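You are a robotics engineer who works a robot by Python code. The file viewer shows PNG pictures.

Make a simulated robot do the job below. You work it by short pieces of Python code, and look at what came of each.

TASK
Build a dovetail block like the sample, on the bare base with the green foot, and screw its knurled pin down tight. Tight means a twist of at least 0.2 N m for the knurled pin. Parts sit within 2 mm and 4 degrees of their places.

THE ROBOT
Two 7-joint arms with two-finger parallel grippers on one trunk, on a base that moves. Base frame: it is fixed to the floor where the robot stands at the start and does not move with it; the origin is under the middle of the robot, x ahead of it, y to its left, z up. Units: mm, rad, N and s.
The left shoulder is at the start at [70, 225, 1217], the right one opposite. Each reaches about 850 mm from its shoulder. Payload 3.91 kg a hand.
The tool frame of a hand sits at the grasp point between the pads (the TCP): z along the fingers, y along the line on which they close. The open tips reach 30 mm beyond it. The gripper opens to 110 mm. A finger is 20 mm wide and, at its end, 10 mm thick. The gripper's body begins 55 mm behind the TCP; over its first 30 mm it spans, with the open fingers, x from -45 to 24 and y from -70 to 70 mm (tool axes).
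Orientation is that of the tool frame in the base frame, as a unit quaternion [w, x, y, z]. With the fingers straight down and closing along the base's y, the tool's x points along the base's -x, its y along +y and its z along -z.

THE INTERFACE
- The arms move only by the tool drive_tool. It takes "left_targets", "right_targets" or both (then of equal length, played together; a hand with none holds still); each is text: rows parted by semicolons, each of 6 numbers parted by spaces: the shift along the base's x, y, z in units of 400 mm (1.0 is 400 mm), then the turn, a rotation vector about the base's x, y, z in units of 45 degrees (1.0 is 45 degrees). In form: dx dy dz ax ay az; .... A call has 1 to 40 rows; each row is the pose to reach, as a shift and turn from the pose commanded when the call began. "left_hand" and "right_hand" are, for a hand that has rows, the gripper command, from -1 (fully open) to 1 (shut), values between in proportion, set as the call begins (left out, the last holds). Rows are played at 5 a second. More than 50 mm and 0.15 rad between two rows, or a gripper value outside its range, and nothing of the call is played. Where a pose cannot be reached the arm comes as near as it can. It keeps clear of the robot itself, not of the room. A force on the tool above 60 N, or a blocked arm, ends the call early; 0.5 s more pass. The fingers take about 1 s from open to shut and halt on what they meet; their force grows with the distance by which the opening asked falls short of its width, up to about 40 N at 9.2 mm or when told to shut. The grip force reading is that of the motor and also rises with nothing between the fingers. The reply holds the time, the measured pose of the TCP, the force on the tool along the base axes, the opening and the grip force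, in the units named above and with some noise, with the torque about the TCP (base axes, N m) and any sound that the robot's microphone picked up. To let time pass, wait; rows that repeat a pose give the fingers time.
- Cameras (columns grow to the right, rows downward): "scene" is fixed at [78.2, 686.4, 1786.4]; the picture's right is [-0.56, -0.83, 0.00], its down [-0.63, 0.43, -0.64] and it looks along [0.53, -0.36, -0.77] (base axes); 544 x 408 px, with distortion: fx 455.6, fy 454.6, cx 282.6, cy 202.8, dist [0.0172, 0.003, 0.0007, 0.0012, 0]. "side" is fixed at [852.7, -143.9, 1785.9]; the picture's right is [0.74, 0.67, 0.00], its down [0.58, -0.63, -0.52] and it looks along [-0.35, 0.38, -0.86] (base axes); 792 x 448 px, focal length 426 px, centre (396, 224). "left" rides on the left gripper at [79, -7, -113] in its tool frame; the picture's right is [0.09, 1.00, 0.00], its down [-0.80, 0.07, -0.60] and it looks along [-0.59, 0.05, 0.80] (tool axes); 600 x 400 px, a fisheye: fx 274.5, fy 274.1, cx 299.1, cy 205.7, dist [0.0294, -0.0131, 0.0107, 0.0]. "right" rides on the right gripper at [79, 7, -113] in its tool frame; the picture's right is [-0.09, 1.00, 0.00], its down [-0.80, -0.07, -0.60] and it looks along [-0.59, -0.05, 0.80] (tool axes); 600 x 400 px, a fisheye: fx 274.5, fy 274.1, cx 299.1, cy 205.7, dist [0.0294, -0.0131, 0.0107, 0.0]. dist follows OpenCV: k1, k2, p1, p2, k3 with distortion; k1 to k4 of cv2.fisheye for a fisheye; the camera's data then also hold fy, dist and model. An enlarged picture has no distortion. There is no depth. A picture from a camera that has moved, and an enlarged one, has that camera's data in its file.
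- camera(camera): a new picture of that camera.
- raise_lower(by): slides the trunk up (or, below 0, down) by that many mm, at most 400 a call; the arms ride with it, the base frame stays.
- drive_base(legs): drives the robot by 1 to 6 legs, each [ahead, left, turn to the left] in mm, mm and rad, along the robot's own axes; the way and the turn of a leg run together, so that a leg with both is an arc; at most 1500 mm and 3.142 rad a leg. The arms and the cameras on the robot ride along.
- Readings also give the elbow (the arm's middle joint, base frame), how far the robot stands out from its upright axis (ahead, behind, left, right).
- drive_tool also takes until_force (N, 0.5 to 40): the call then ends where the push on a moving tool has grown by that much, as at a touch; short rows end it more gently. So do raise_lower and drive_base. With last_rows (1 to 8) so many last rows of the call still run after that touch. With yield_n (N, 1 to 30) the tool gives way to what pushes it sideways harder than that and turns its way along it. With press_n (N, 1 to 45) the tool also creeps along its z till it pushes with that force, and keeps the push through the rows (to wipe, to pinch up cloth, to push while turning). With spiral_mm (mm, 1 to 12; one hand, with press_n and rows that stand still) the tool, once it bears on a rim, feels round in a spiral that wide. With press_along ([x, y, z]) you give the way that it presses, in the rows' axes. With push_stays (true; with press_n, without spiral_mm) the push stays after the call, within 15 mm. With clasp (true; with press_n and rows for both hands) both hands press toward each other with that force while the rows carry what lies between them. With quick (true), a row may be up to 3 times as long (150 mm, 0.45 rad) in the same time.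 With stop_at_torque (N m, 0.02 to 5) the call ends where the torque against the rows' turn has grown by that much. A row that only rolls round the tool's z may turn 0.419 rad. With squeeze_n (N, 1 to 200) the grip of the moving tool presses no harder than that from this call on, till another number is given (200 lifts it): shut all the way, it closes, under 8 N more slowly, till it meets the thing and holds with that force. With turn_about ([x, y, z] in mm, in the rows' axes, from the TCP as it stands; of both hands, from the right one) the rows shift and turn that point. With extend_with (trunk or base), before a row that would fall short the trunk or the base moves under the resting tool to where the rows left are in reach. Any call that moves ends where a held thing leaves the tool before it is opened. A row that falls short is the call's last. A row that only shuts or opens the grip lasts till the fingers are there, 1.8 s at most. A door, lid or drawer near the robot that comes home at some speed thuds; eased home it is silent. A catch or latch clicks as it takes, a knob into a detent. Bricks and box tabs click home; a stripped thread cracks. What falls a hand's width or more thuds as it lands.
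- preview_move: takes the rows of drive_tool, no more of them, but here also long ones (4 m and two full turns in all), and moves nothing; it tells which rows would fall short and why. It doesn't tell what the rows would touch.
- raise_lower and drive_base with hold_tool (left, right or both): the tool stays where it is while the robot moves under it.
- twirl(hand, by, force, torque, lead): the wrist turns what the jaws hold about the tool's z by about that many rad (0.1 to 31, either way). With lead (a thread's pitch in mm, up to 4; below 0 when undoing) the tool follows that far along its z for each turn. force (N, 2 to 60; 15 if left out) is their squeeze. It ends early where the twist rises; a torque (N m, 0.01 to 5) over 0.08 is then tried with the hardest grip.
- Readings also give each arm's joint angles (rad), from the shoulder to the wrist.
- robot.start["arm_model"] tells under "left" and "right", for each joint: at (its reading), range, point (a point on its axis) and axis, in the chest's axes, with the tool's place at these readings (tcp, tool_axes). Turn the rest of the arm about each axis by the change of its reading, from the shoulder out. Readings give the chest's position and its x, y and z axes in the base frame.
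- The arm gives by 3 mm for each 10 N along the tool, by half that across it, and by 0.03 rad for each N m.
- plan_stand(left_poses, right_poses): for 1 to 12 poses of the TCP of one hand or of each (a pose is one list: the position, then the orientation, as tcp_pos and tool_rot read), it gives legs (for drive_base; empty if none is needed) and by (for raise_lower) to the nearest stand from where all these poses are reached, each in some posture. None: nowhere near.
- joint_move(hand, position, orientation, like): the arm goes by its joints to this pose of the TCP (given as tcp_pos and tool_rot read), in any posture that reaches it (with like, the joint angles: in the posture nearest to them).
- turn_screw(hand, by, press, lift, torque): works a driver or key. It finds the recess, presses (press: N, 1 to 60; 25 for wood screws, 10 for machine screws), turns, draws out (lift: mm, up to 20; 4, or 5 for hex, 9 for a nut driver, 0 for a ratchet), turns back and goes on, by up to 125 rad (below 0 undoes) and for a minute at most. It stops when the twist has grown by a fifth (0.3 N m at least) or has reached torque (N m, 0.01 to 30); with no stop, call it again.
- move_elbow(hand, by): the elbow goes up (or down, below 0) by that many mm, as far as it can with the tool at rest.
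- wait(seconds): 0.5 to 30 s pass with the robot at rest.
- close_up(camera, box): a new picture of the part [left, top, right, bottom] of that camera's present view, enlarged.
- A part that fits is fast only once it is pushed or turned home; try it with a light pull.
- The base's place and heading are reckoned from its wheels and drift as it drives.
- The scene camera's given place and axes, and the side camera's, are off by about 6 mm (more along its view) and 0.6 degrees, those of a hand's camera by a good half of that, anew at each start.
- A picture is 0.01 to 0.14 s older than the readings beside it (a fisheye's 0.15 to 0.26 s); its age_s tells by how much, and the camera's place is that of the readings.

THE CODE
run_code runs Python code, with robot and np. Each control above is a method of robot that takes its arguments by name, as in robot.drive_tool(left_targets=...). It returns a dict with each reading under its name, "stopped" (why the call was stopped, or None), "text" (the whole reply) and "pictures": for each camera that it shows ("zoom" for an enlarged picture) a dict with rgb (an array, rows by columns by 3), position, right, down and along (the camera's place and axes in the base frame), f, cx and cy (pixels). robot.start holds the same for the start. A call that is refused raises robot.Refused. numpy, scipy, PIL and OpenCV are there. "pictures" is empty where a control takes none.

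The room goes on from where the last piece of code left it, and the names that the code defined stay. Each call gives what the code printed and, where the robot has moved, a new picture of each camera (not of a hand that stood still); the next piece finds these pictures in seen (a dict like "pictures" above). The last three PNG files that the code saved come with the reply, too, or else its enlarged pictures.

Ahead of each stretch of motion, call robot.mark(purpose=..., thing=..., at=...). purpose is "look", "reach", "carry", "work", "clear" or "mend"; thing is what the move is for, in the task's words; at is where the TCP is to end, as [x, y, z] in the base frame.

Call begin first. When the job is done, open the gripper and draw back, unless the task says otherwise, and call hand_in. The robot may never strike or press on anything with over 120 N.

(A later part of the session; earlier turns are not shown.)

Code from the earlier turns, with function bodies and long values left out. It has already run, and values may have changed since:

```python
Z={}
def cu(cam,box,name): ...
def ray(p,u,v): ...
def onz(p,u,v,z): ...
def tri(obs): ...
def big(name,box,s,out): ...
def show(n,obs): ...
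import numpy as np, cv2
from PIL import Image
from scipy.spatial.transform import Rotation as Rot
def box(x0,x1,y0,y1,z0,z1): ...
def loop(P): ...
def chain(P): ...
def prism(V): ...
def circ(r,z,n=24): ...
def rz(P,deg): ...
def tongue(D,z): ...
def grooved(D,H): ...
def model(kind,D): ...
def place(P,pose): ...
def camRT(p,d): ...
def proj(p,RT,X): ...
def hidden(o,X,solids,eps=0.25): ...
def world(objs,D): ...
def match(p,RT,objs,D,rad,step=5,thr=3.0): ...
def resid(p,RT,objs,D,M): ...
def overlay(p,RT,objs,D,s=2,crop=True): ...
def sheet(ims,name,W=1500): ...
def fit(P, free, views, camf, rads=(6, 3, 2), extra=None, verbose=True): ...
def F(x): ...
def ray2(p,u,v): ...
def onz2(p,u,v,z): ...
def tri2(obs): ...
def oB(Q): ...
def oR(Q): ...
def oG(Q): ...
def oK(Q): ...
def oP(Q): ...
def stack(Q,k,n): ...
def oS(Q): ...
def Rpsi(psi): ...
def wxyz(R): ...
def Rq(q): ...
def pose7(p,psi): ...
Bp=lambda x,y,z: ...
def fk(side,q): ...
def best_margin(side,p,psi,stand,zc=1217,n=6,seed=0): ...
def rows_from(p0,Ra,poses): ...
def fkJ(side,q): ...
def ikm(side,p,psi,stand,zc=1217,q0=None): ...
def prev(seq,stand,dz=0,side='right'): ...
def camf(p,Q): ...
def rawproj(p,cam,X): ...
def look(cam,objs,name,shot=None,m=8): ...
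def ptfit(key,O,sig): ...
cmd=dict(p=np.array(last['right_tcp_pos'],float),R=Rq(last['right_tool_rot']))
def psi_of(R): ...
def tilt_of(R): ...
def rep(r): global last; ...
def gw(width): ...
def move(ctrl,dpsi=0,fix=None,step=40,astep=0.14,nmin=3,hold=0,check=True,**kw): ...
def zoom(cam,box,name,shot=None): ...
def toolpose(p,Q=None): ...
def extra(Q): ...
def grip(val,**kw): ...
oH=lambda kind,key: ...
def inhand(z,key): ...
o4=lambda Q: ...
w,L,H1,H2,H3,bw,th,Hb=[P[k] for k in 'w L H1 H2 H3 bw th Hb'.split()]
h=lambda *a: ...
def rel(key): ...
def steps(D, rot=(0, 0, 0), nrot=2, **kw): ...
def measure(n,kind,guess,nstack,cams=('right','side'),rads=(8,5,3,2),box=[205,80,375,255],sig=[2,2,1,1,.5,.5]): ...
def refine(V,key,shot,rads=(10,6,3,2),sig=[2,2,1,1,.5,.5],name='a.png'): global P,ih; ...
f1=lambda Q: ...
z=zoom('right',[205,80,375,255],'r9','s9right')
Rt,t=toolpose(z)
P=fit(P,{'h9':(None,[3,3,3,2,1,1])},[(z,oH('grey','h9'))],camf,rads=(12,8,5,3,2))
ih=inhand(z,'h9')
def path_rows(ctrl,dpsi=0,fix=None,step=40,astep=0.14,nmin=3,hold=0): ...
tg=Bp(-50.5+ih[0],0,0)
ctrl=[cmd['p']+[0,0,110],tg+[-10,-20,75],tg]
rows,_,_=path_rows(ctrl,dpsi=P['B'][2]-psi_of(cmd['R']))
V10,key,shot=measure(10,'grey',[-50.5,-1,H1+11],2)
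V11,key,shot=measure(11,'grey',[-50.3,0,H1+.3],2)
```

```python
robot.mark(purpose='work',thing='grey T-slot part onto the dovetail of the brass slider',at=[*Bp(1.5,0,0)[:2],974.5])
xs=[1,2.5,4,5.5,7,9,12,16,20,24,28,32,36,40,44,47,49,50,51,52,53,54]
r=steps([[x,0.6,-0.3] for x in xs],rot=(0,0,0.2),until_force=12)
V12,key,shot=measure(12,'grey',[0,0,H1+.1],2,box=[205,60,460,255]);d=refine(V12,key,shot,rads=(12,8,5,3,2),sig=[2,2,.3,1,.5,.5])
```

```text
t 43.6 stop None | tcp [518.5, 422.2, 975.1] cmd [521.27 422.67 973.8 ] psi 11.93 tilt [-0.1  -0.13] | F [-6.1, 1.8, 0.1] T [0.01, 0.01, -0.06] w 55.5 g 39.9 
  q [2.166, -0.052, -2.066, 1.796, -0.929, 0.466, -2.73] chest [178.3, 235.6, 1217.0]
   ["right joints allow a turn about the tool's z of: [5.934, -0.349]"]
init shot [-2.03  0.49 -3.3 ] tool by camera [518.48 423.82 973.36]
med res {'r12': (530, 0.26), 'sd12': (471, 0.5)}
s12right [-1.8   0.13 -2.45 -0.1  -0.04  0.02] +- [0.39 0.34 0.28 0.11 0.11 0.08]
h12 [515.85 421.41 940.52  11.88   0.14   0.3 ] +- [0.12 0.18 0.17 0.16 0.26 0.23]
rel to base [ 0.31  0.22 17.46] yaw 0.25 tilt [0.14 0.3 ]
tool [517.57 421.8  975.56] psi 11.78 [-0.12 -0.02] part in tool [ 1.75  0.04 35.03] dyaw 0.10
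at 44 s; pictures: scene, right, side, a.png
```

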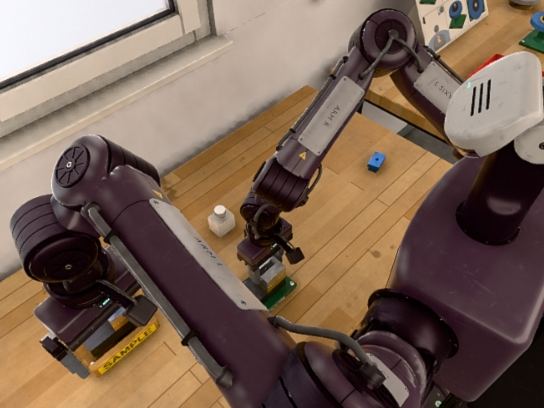

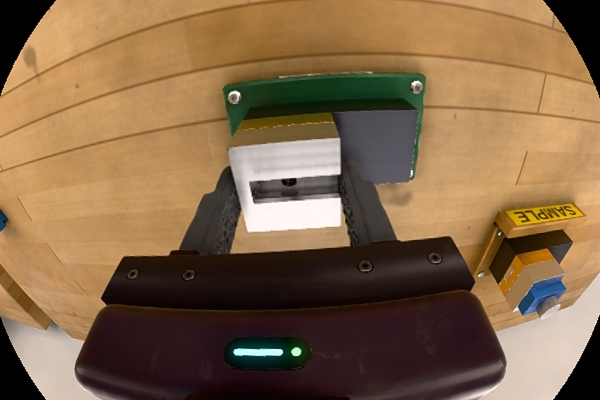

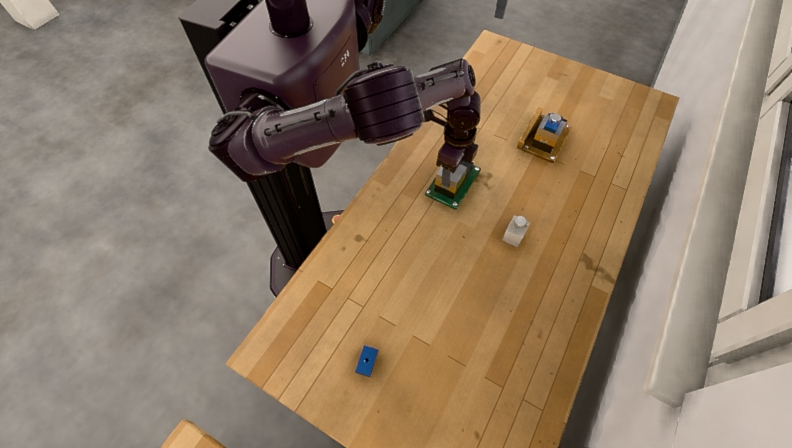

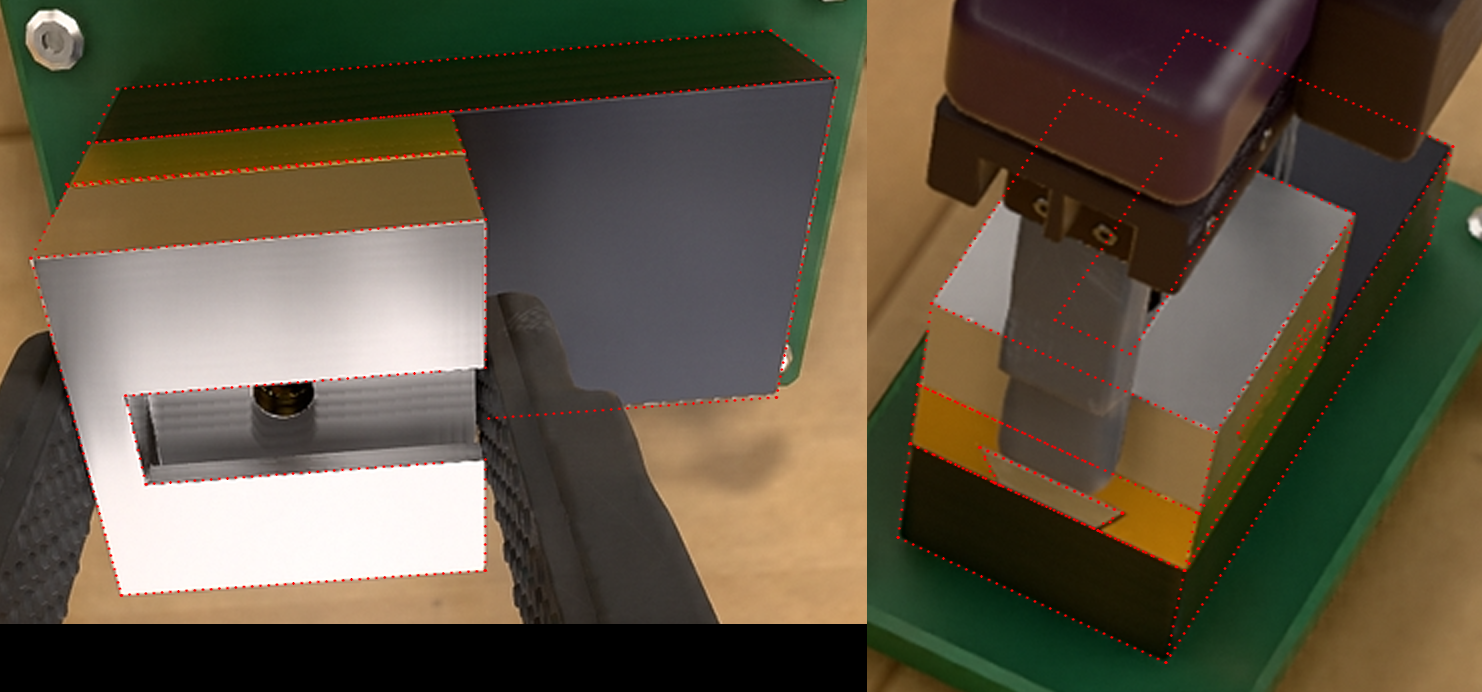

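```python
robot.mark(purpose='clear',thing='grey T-slot part of the dovetail block',at=list(cmd['p']))
r=grip(gw(76))
g=np.array([P['K'][0]+0.5,P['K'][1]+1,921.8])
robot.mark(purpose='reach',thing='blue key of the dovetail block',at=list(g))
r=move([cmd['p']+[0,0,70],cmd['p']+[0,0,120],g+[0,0,150],g+[0,0,90],g+[0,0,35],g],dpsi=P['K'][2]-90-psi_of(cmd['R']),step=36)
z=look('right',oK(P),'r13','s13right',m=24)
sheet([overlay(z,camf(z,P),oK(P),P,s=1,crop=False)],'a.png')
```

```text
t 45.1 stop None | tcp [518.8, 422.6, 973.7] cmd [521.27 422.67 973.8 ] psi 11.93 tilt [-0.22 -0.14] | F [-0.4, -0.5, 0.3] T [-0.04, 0.01, 0.03] w 75.6 g 0.1 
  q [2.166, -0.056, -2.066, 1.792, -0.93, 0.468, -2.73] chest [177.4, 235.7, 1215.4]
   ['right_mean force: [-1.72, 0.61, -0.24]', "right joints allow a turn about the tool's z of: [5.934, -0.349]"]
NOT MOVED right hand would fall short: row 15, 16, 17, 18 (row 15: joint 3, 5 at its end (1 is at the shoulder); short by 29.0 mm and 0.07 rad; another posture of the arm reaches the last pose; with extend_with the robot looks for a place from which the rows are in reach)
Traceback (most recent call last):
  File "code39", line 6, in <module>
    r=move([cmd['p']+[0,0,70],cmd['p']+[0,0,120],g+[0,0,150],g+[0,0,90],g+[0,0,35],g],dpsi=P['K'][2]-90-psi_of(cmd['R']),step=36)
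  File "code20", line 36, in move
    if 'every row is in reach' not in t: print('NOT MOVED',t);raise RuntimeError(t)
                                                              ^^^^^^^^^^^^^^^^^^^^^
RuntimeError: right hand would fall short: row 15, 16, 17, 18 (row 15: joint 3, 5 at its end (1 is at the shoulder); short by 29.0 mm and 0.07 rad; another posture of the arm reaches the last pose; with extend_with the robot looks for a place from which the rows are in reach)
at 45 s; pictures: scene, right, side
```

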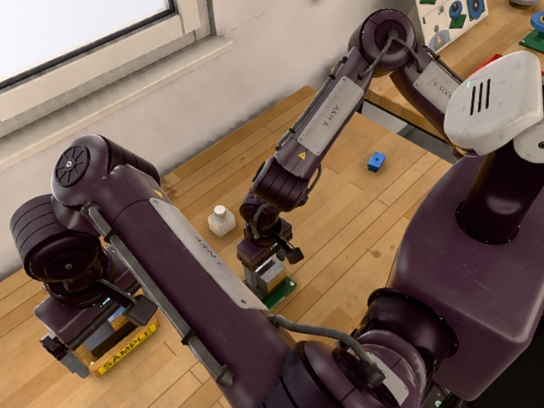

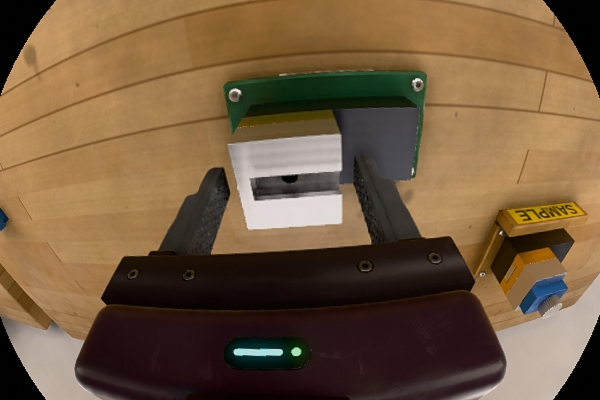

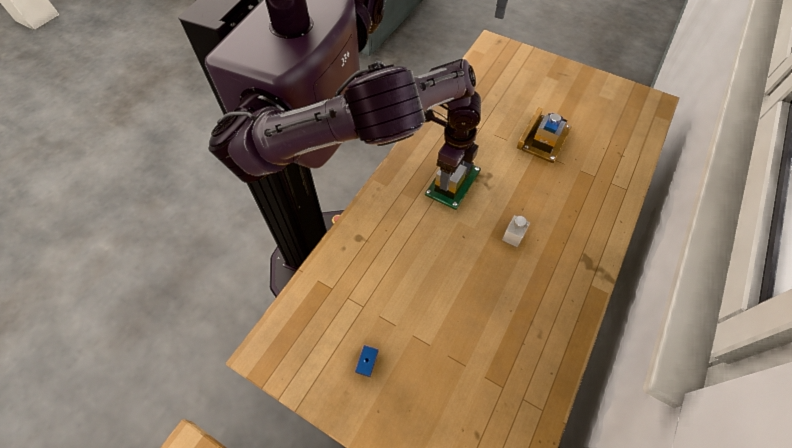

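```python
ky=rz([0,1,0],P['K'][2])
opts={'a':[cmd['p']+[0,0,80],cmd['p']+[0,0,130],g+ky*150+[60,0,70],g+ky*60+[0,0,35],g+[0,0,22],g],
      'b':[cmd['p']+[0,0,80],cmd['p']+[0,0,130],g+ky*150+[60,0,50],g+ky*70+[0,0,20],g+ky*15+[0,0,10],g]}
for k,c in opts.items():
    rows,_,_=path_rows(c,dpsi=P['K'][2]-90-psi_of(cmd['R']),step=36);print(k,robot.preview_move(right_targets=rows)['text'])
    print(np.array([np.r_[np.array(list(map(float,x.split()))[:3])*400+cmd['p'],float(x.split()[5])*45+psi_of(cmd['R'])] for x in rows.split(';')]))
```

```text
a every row is in reach
[[ 521.3   422.6   984.08   10.49]
 [ 522.24  420.39 1006.19    7.39]
 [ 529.78  402.02 1032.87    2.62]
 [ 541.79  371.49 1041.96   -2.15]
 [ 553.89  339.46 1042.44   -6.93]
 [ 565.58  307.41 1039.1   -11.7 ]
 [ 576.8   275.49 1033.63  -16.47]
 [ 587.6   243.69 1026.75  -21.24]
 [ 597.95  211.98 1018.85  -26.02]
 [ 607.88  180.34 1010.16  -30.79]
 [ 617.37  148.75 1000.82  -35.56]
 [ 626.4   117.2   990.89  -40.33]
 [ 634.95   85.7   980.43  -45.11]
 [ 643.02   54.26  969.38  -49.88]
 [ 650.64   22.99  957.57  -54.65]
 [ 658.06   -7.71  944.26  -59.42]
 [ 663.15  -26.13  932.91  -62.53]
 [ 665.24  -31.91  924.83  -63.96]
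 [ 665.44  -32.34  922.14  -64.34]
 [ 665.44  -32.35  921.8   -64.39]]
b every row is in reach
[[ 521.3   422.61  983.94   10.49]
 [ 522.21  420.47 1005.74    7.39]
 [ 529.75  402.08 1031.69    2.62]
 [ 541.71  371.62 1039.12   -2.15]
 [ 553.61  340.03 1037.95   -6.93]
 [ 565.03  308.59 1033.13  -11.7 ]
 [ 575.96  277.35 1026.31  -16.47]
 [ 586.44  246.25 1018.2   -21.24]
 [ 596.48  215.25 1009.19  -26.02]
 [ 606.08  184.32  999.51  -30.79]
 [ 615.24  153.41  989.33  -35.56]
 [ 623.93  122.51  978.76  -40.33]
 [ 632.14   91.57  967.89  -45.11]
 [ 639.9    60.58  956.83  -49.88]
 [ 647.29   29.53  945.69  -54.65]
 [ 654.84   -1.5   934.61  -59.42]
 [ 660.79  -21.33  927.27  -62.53]
 [ 664.31  -29.97  923.32  -63.96]
 [ 665.32  -32.09  921.98  -64.34]
 [ 665.44  -32.35  921.8   -64.39]]
at 45 s; pictures: scene, side
```

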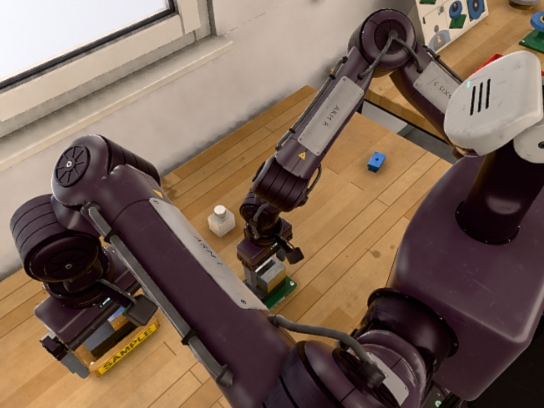

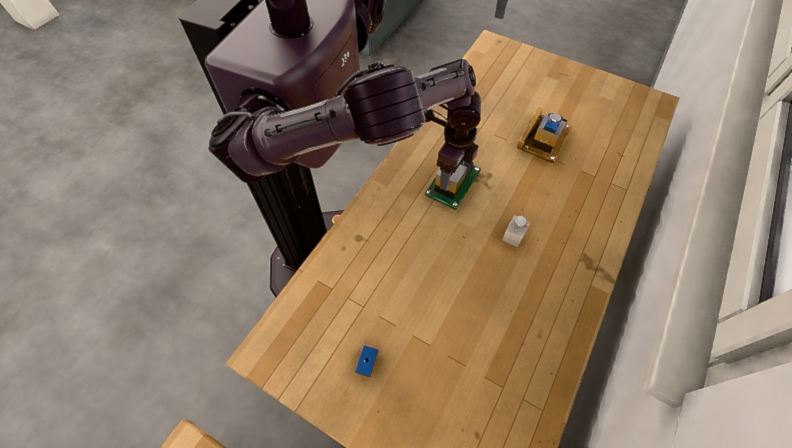

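```python
robot.mark(purpose='reach',thing='blue key of the dovetail block',at=list(g))
r=move(opts['a'],dpsi=P['K'][2]-90-psi_of(cmd['R']),step=36)
z=look('right',oK(P),'r13','s13right',m=24)
sheet([overlay(z,camf(z,P),oK(P),P,s=1,crop=False)],'a.png')
P['e2']=np.r_[Bp(0,0,H1),P['B'][2],0,0];f2=lambda Q:oB(Q)+[('brass',Q['e1']),('grey',Q['e2'])]
Ve2=[(look('side',f2(P),'sd13'),f2),(look('scene',f2(P),'sc13'),f2),(look('left',f2(P),'l13','s13left'),f2)]
P=fit(P,{'s13left':(0,[2,2,2,.2,.2,.2])},Ve2[2:],camf,rads=(10,6,3),verbose=False)
P=fit(P,{'s13left':(0,[2,2,2,.2,.2,.2]),'e1':(None,[2,2,.01,1,.01,.01]),'e2':(None,[2,2,.01,1,.01,.01])},Ve2,camf,rads=(4,3,2));rel('e1');rel('e2')
sheet([overlay(p,camf(p,P),f(P),P,s=2) for p,f in Ve2],'b.png',1600)
a=zoom('left',[92,62,132,102],'t2','s13left');Image.fromarray(a['rgb']).resize((1200,1200),Image.BICUBIC).save('c.png')
```

```text
t 49.8 stop None | tcp [664.9, -32.6, 923.4] cmd [665.44 -32.35 921.8 ] psi -64.27 tilt [-0.1   0.06] | F [-0.1, 0.1, -0.4] T [-0.02, 0.0, 0.03] w 75.6 g 0.1 
  q [2.248, 1.48, -2.374, 1.974, -1.429, 0.0, -2.782] chest [178.8, 232.3, 1216.5]
   ["right joints allow a turn about the tool's z of: [5.76, -0.175]"]
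med res {'sd13': (669, 0.26), 'sc13': (372, 0.26), 'l13': (648, 0.24)}
s13left [-1.89 -0.67  0.29  0.07  0.08 -0.1 ] +- [0.89 0.79 0.83 0.09 0.11 0.09]
e1 [515.96 421.08 923.06  11.69  -0.    -0.  ] +- [0.06 0.08 0.01 0.16 0.01 0.01]
e2 [515.99 421.01 940.78  11.79  -0.     0.  ] +- [0.05 0.07 0.01 0.12 0.01 0.01]
rel to base [ 0.35 -0.12  0.  ] yaw 0.06 tilt [-0. -0.]
rel to base [ 0.36 -0.2  17.71] yaw 0.16 tilt [-0.  0.]
at 50 s; pictures: scene, right, side, a.png, b.png, c.png
```

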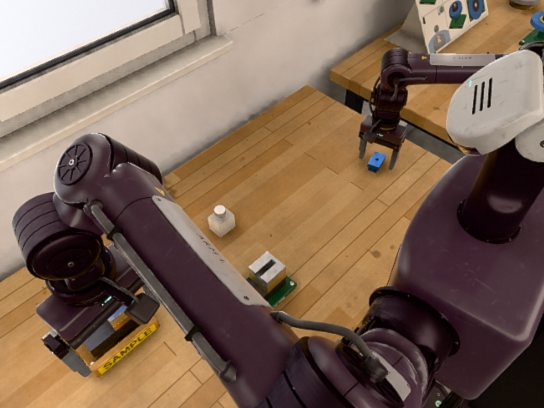

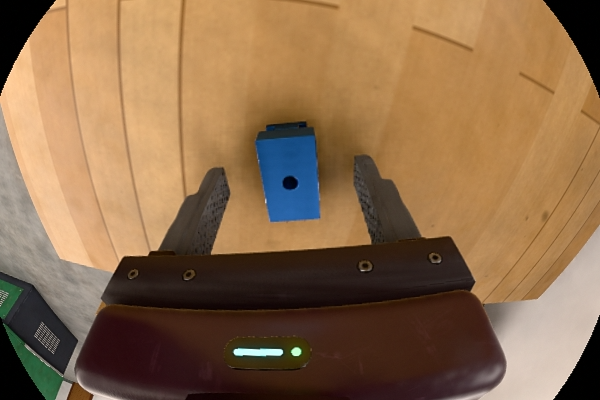

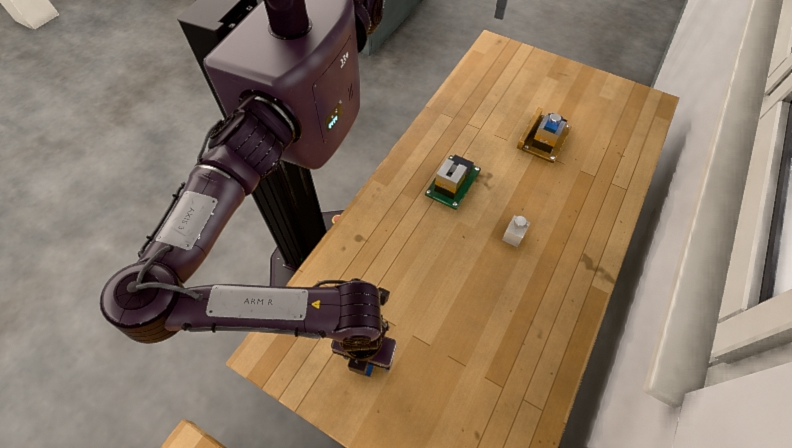

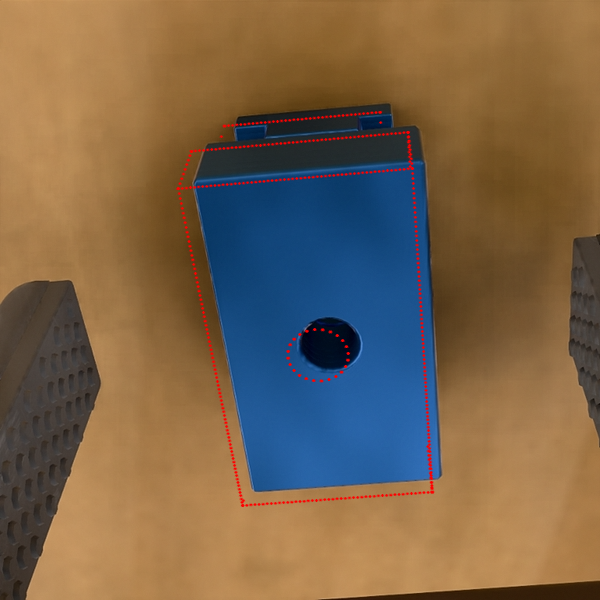

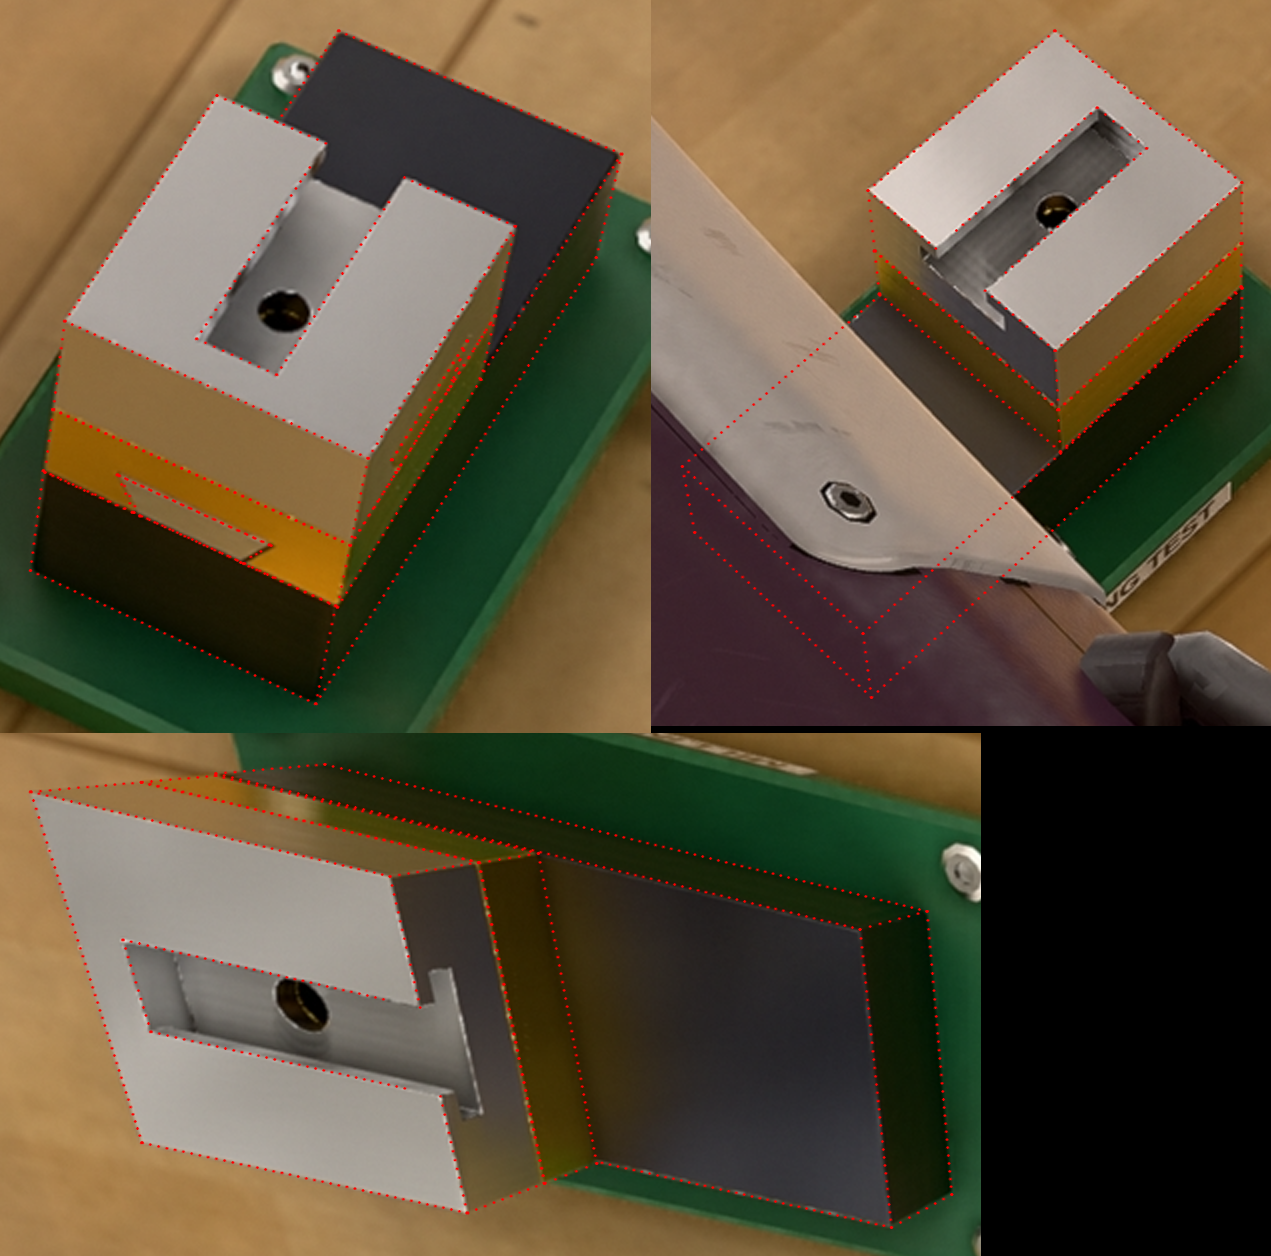

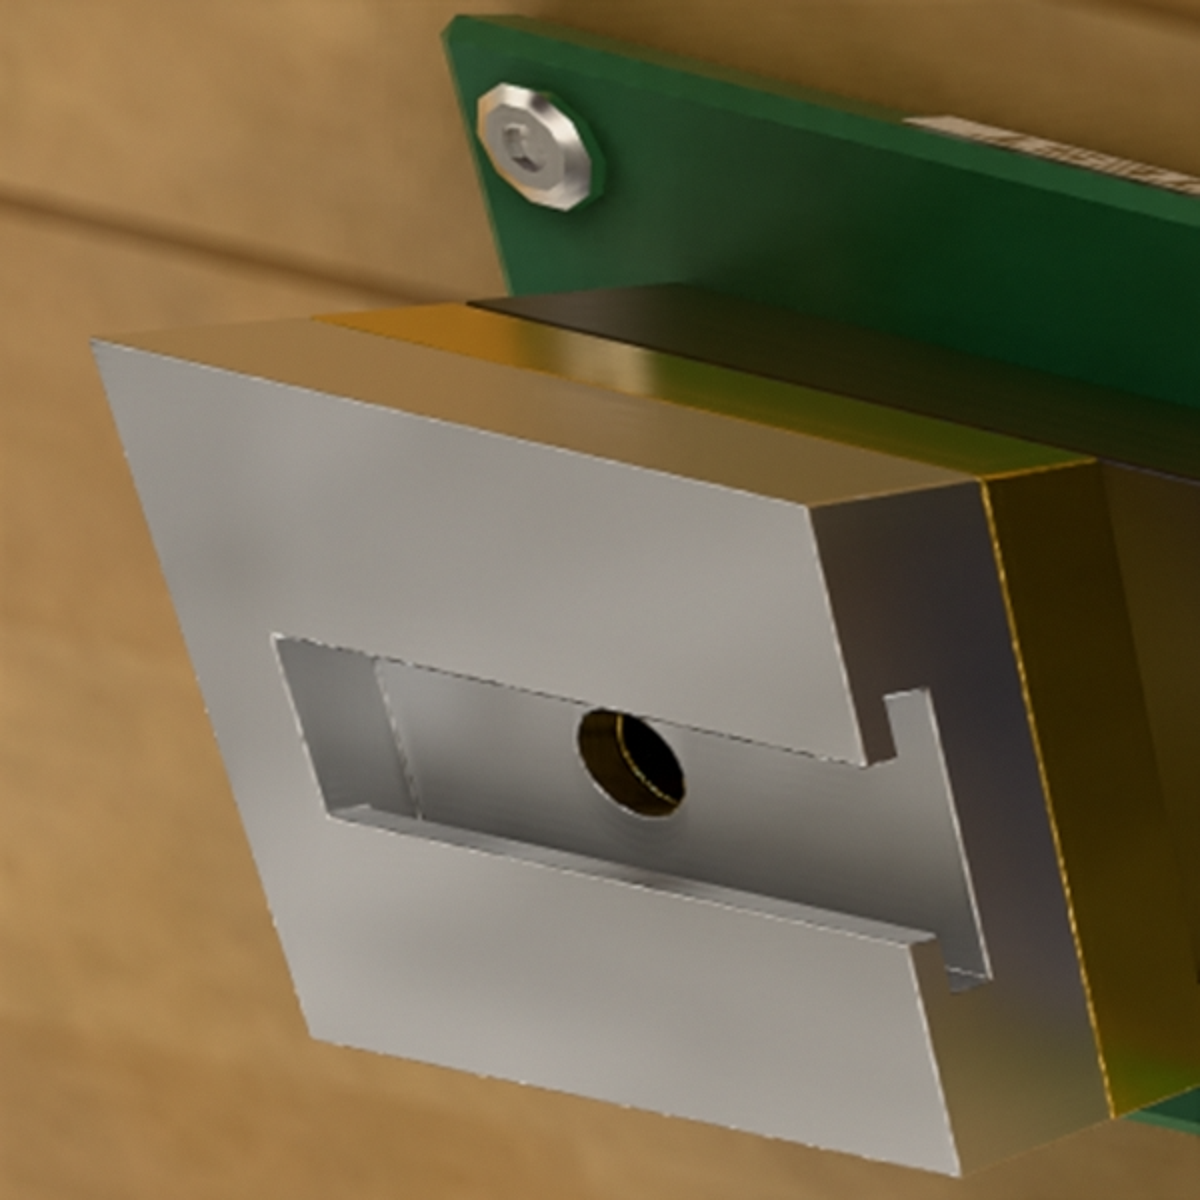

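```python
P=fit(P,{'s13right':(0,[2,2,2,.15,.15,.15])},[(Z['r13'],oK)],camf,rads=(20,14,8,5,3,2))
P['h13']=np.r_[oK(P)[0][1],0,0];ih=inhand(Z['r13'],'h13')
if abs(ih[1])<2.5 and 31.5<ih[2]<37:
    r=grip(1)
    z=zoom('right',[205,80,375,255],'r14','s14right')
    Rt,t=toolpose(z)
    P['h14']=np.r_[t+Rt@[ih[0],0,ih[2]],psi_of(Rot.from_matrix(Rt))+90,0,0]
    P=fit(P,{'h14':(None,[3,3,3,2,1,1])},[(z,oH('blue','h14'))],camf,rads=(10,8,5,3,2))
    ih=inhand(z,'h14')
    sheet([overlay(z,camf(z,P),oH('blue','h14')(P),P,s=2)],'a.png')
```

```text
med res {'r13': (325, 0.7)}
s13right [-1.59  1.42 -2.06 -0.18  0.   -0.01] +- [0.37 0.38 0.22 0.13 0.13 0.11]
tool [664.49 -33.55 925.79] psi -64.38 [-0.    0.02] part in tool [-0.02  0.5  34.66] dyaw 89.99
t 51.0 stop None | tcp [664.6, -32.8, 923.9] cmd [665.44 -32.35 921.8 ] psi -64.27 tilt [-0.16 -0.04] | F [0.0, 0.6, 0.7] T [0.0, 0.0, -0.04] w 31.0 g 40.7 
  q [2.248, 1.482, -2.372, 1.977, -1.431, -0.003, -2.78] chest [178.8, 232.4, 1216.5]
   ['right_mean force: [0.13, 0.14, 0.36]', "right joints allow a turn about the tool's z of: [5.76, -0.175]"]
med res {'r14': (280, 0.41)}
h14 [665.02 -34.26 887.82  25.58   0.72   0.58] +- [0.09 0.13 0.22 0.14 0.24 0.4 ]
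tool [664.54 -32.68 922.99] psi -64.38 [-0.11  0.1 ] part in tool [-1.6  -0.16 35.18] dyaw 89.96
at 51 s; pictures: scene, right, side, a.png
```

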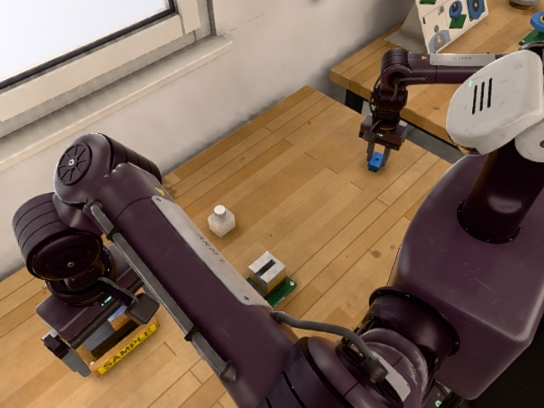

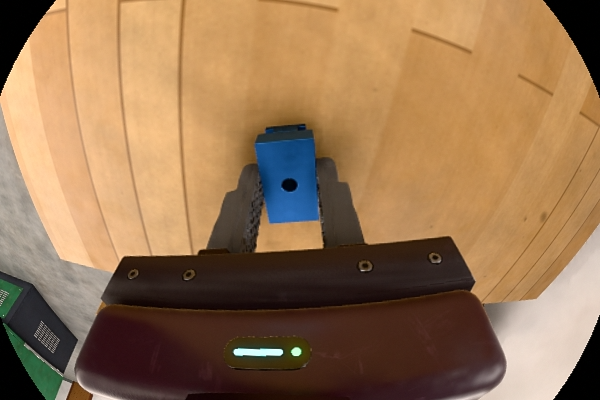

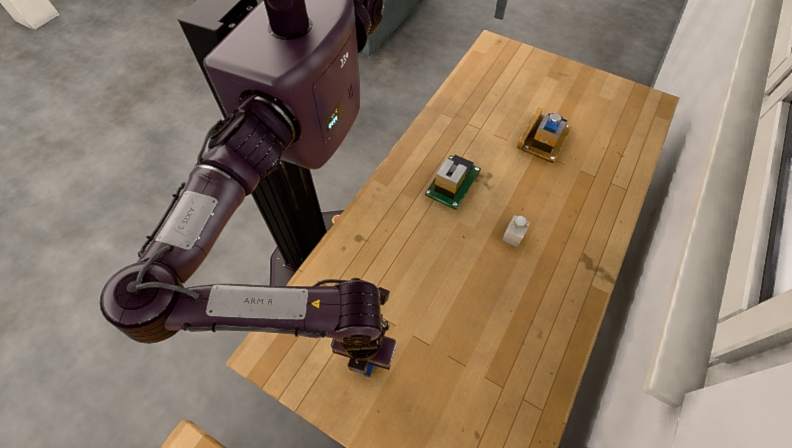

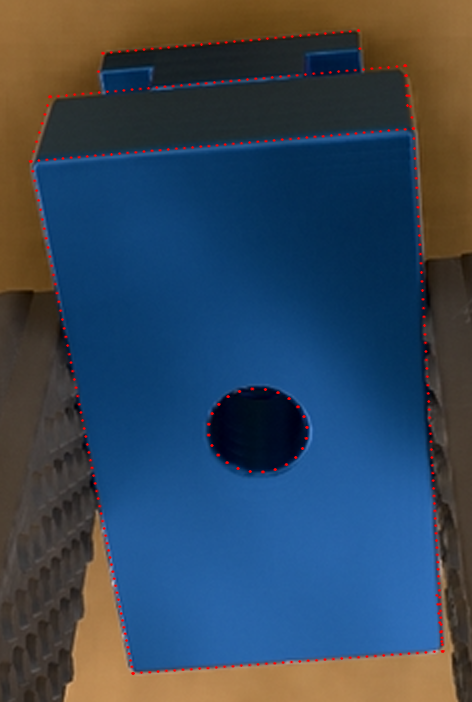

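```python
tg=Bp(0.8,55,0);tg[2]=1011
robot.mark(purpose='carry',thing='blue key of the dovetail block',at=[tg[0],tg[1],998])
ctrl=[cmd['p']+[0,0,25],cmd['p']+ky*60+[0,0,38],cmd['p']+ky*200+[50,0,120],tg+[0,0,70],tg+[0,0,35],tg]
rows,_,_=path_rows(ctrl,dpsi=P['B'][2]-90-psi_of(cmd['R']))
W=np.array([rz(np.array(list(map(float,x.split()))[:3])*400+cmd['p']-[*P['B'][:2],998+9.6],-P['B'][2]) for x in rows.split(';')]);print(W[-10:])
assert W[(W[:,1]>-70)&(W[:,1]<48),2].min()>12
r=move(ctrl,dpsi=P['B'][2]-90-psi_of(cmd['R']))
def measure(n,kind,guess,below,box=[205,80,375,255]):
    key='h%d'%n;shot='s%dright'%n
    P[key]=np.r_[Bp(*guess),P['B'][2],0,0]
    f=lambda Q:below(Q)+[(kind,Q[key])]
    z=zoom('right',box,'r%d'%n,shot);V=[(z,f)]
    z['mask']=Z['r4']['mask'] if box==[205,80,375,255] else []
    Rt,t=toolpose(z);R,o=camRT(z,np.zeros(6));P[shot]=np.r_[R.T@(P[key][:3]-Rt@ih-t),0,0,0];print('init shot',P[shot][:3],'tool by camera',t)
    V.append((look('side',f(P),'sd%d'%n,m=10),f))
    return V,key,shot
V15,key,shot=measure(15,'blue',[0.3,51.3,H1+H2+14],f2);d=refine(V15,key,shot,rads=(12,8,5,3,2),sig=[2,2,2,1,.5,.5])
```

```text
[[  26.96 -156.41   25.87]
 [  22.89 -118.58   31.63]
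 [  18.56  -80.59   36.02]
 [  13.97  -42.47   38.63]
 [   9.1    -4.3    38.48]
 [   3.99   33.26   32.43]
 [   1.15   52.73   18.1 ]
 [   0.8    54.97    6.86]
 [   0.8    55.      3.78]
 [   0.8    55.      3.4 ]]
t 55.9 stop None | tcp [505.0, 475.5, 1012.0] cmd [ 505.29  475.17 1011.  ] psi -78.07 tilt [-0.23 -0.11] | F [-0.2, -0.4, -0.8] T [0.01, 0.0, 0.03] w 31.0 g 40.2 
  q [2.066, -0.154, -1.857, 1.559, -1.211, 0.492, -1.279] chest [179.2, 236.3, 1214.5]
   ["right joints allow a turn about the tool's z of: [4.363, -1.92]"]
init shot [ 0.29  4.17 -0.26] tool by camera [ 504.75  476.24 1011.33]
med res {'r15': (534, 0.42), 'sd15': (600, 0.25)}
s15right [-0.08  2.23 -1.94 -0.17  0.07  0.03] +- [0.4  0.46 0.21 0.12 0.11 0.07]
h15 [505.07 473.4  979.05  11.55   0.61   0.32] +- [0.12 0.13 0.21 0.16 0.21 0.34]
rel to base [ 0.23 53.32 55.99] yaw -0.08 tilt [0.61 0.32]
tool [ 504.95  475.29 1014.45] psi -78.18 [-0.26 -0.02] part in tool [-1.72 -0.25 35.41] dyaw 89.73
at 56 s; pictures: scene, right, side, a.png
```

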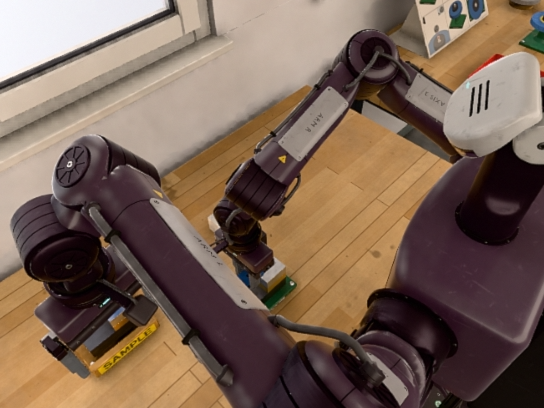

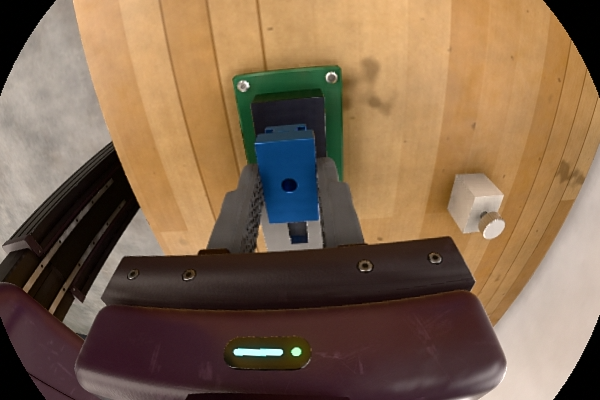

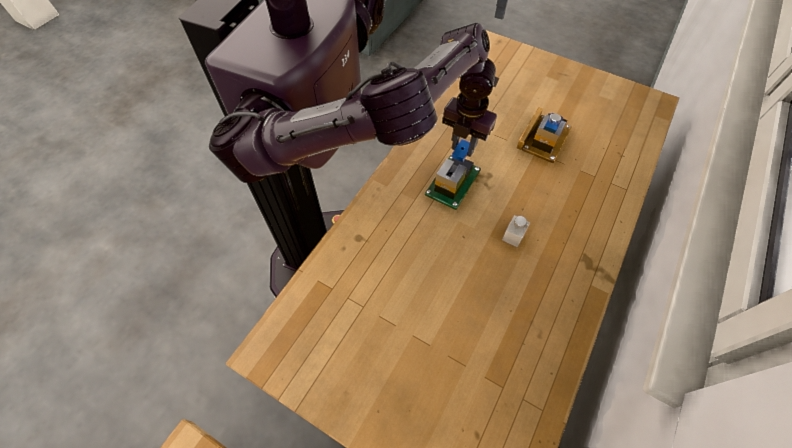

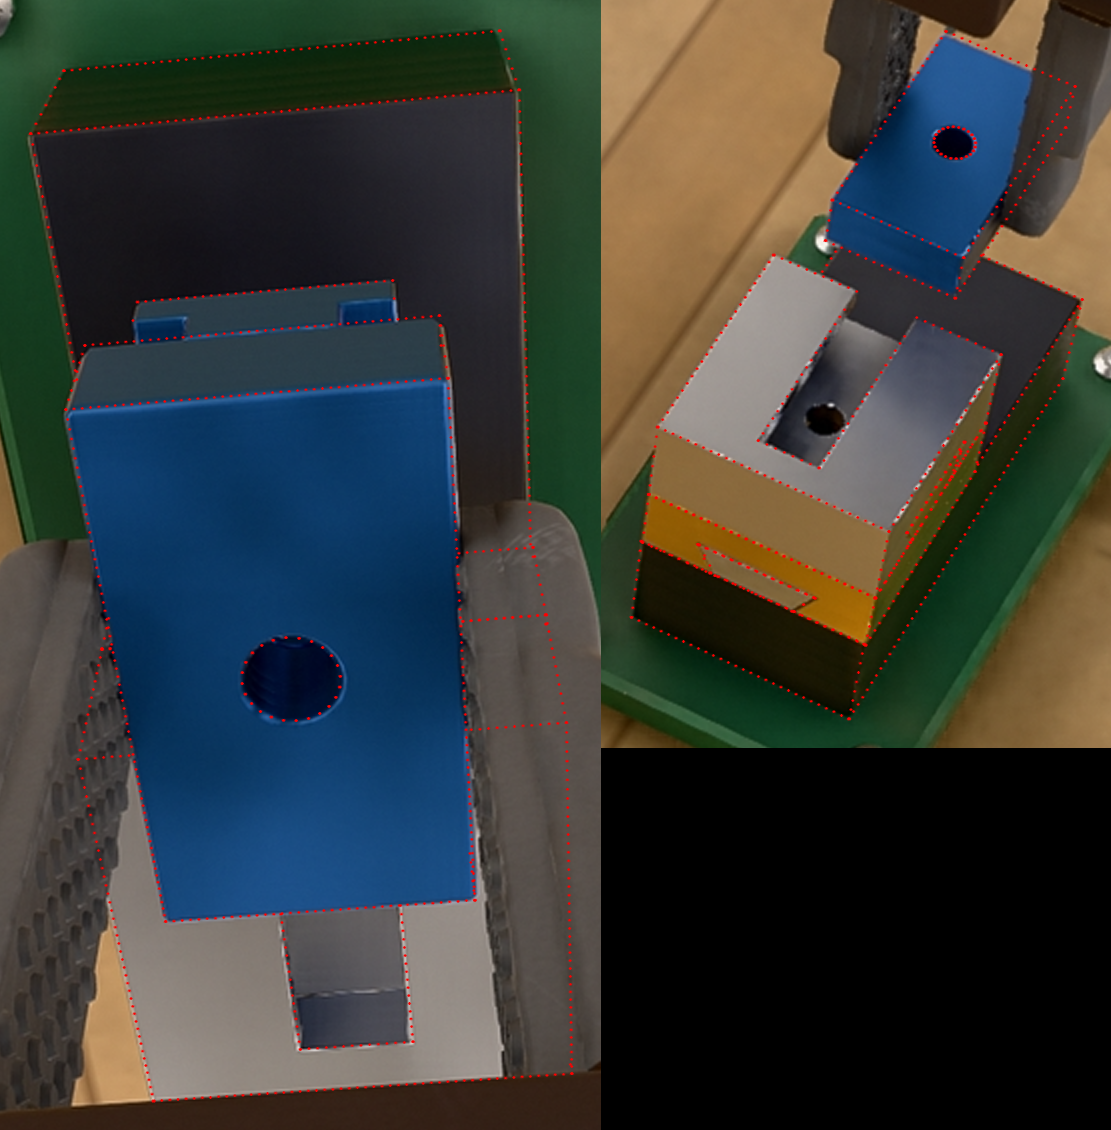

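```python
r=steps([[.1,-1,-4],[.3,-2.2,-8.5],[.3,-2.2,-11.7]]+[[.3,-2.2,-z] for z in np.arange(12.8,17.1,0.6)],until_force=2.2)
V16,key,shot=measure(16,'blue',[0.4,51.1,H1+H2+.2],f2);d=refine(V16,key,shot,rads=(12,8,5,3,2),sig=[2,2,1,1,.5,.5])
```

```text
t 58.2 stop stopped in row 9 (right hand): the force on the tool changed by as much as was asked; the commanded pose now lies on the row's line, as far along as the tool got | tcp [505.1, 473.2, 999.1] cmd [505.1 473.2 999.1] psi -78.14 tilt [-0.32 -0.03] | F [-0.9, 0.2, -1.4] T [0.01, 0.02, 0.02] w 31.0 g 39.9 
  q [2.04, -0.15, -1.873, 1.573, -1.194, 0.461, -1.269] chest [179.2, 236.3, 1214.5]
   ["right joints allow a turn about the tool's z of: [4.363, -1.92]", "stopped in row 9 (right hand): the force on the tool changed by as much as was asked; the commanded pose now lies on the row's line, as far along as the tool got"]
init shot [ 0.56  2.06 -0.63] tool by camera [504.85 474.25 998.73]
med res {'r16': (553, 0.49), 'sd16': (605, 0.25)}
s16right [-0.48  2.05  1.08 -0.25  0.01 -0.01] +- [0.39 0.41 0.23 0.11 0.11 0.07]
h16 [505.03 469.86 964.77  11.5    0.59   0.29] +- [0.11 0.11 0.19 0.15 0.21 0.36]
rel to base [-0.53 49.85 41.7 ] yaw -0.13 tilt [0.59 0.29]
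tool [504.74 471.45 999.44] psi -78.21 [-0.34 -0.08] part in tool [-1.4  -0.05 34.68] dyaw 89.70
at 58 s; pictures: scene, right, side, a.png
```

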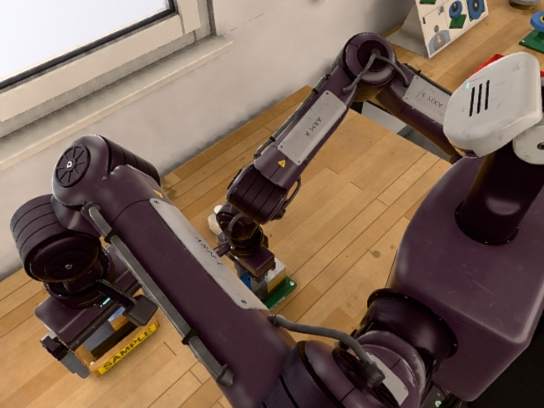

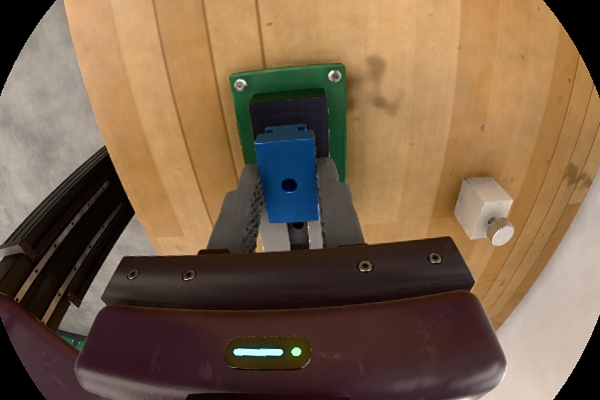

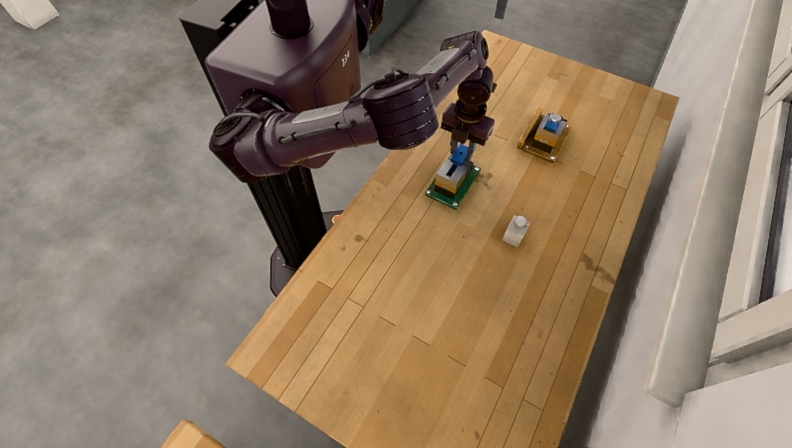

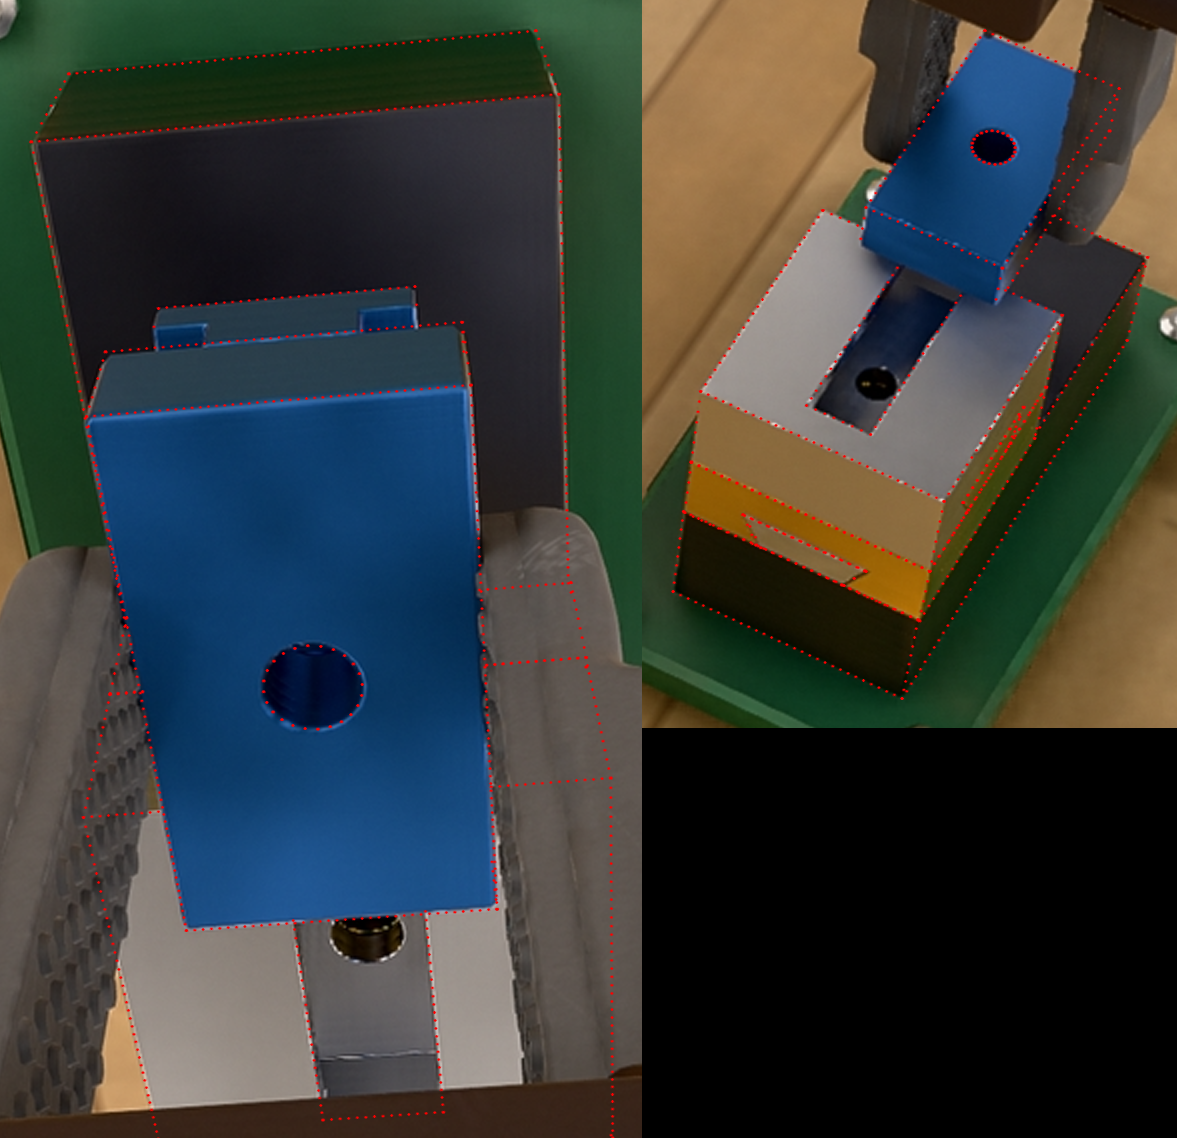

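```python
robot.mark(purpose='work',thing='blue key into the T-slot',at=[*Bp(0.5,2.5,0)[:2],998.5])
ys=[0.7,2,3.3,4.6,6,8,11,15,19,23,27,31,35,39,43,46,48,49,50,51,52,53]
r=steps([[1.0,-y,-0.15] for y in ys],until_force=10)
V17,key,shot=measure(17,'blue',[0.4,0,H1+H2+.1],f2,box=[190,10,400,245]);d=refine(V17,key,shot,rads=(12,8,5,3,2),sig=[2,2,.3,1,.5,.5])
```

```text
t 62.8 stop None | tcp [515.8, 423.4, 997.2] cmd [516.76 421.49 998.95] psi -78.07 tilt [ 0. -0.] | F [-2.3, 4.1, 1.0] T [0.12, 0.04, -0.01] w 31.0 g 40.0 
  q [2.047, 0.023, -1.873, 1.768, -1.189, 0.407, -1.258] chest [178.7, 236.8, 1214.5]
   ["right joints allow a turn about the tool's z of: [4.363, -2.094]"]
init shot [-0.37  1.28 -0.93] tool by camera [516.07 423.01 998.14]
med res {'r17': (496, 0.38), 'sd17': (644, 0.5)}
s17right [-0.17  1.02 -0.19 -0.13  0.01  0.01] +- [0.39 0.34 0.26 0.11 0.13 0.08]
h17 [516.35 420.74 964.84  12.07   0.36   0.13] +- [0.12 0.12 0.14 0.22 0.3  0.41]
rel to base [ 0.66 -0.54 41.78] yaw 0.44 tilt [0.36 0.13]
tool [516.04 422.02 999.08] psi -78.19 [0.06 0.  ] part in tool [-1.36  0.04 34.24] dyaw 90.26
at 63 s; pictures: scene, right, side, a.png
```

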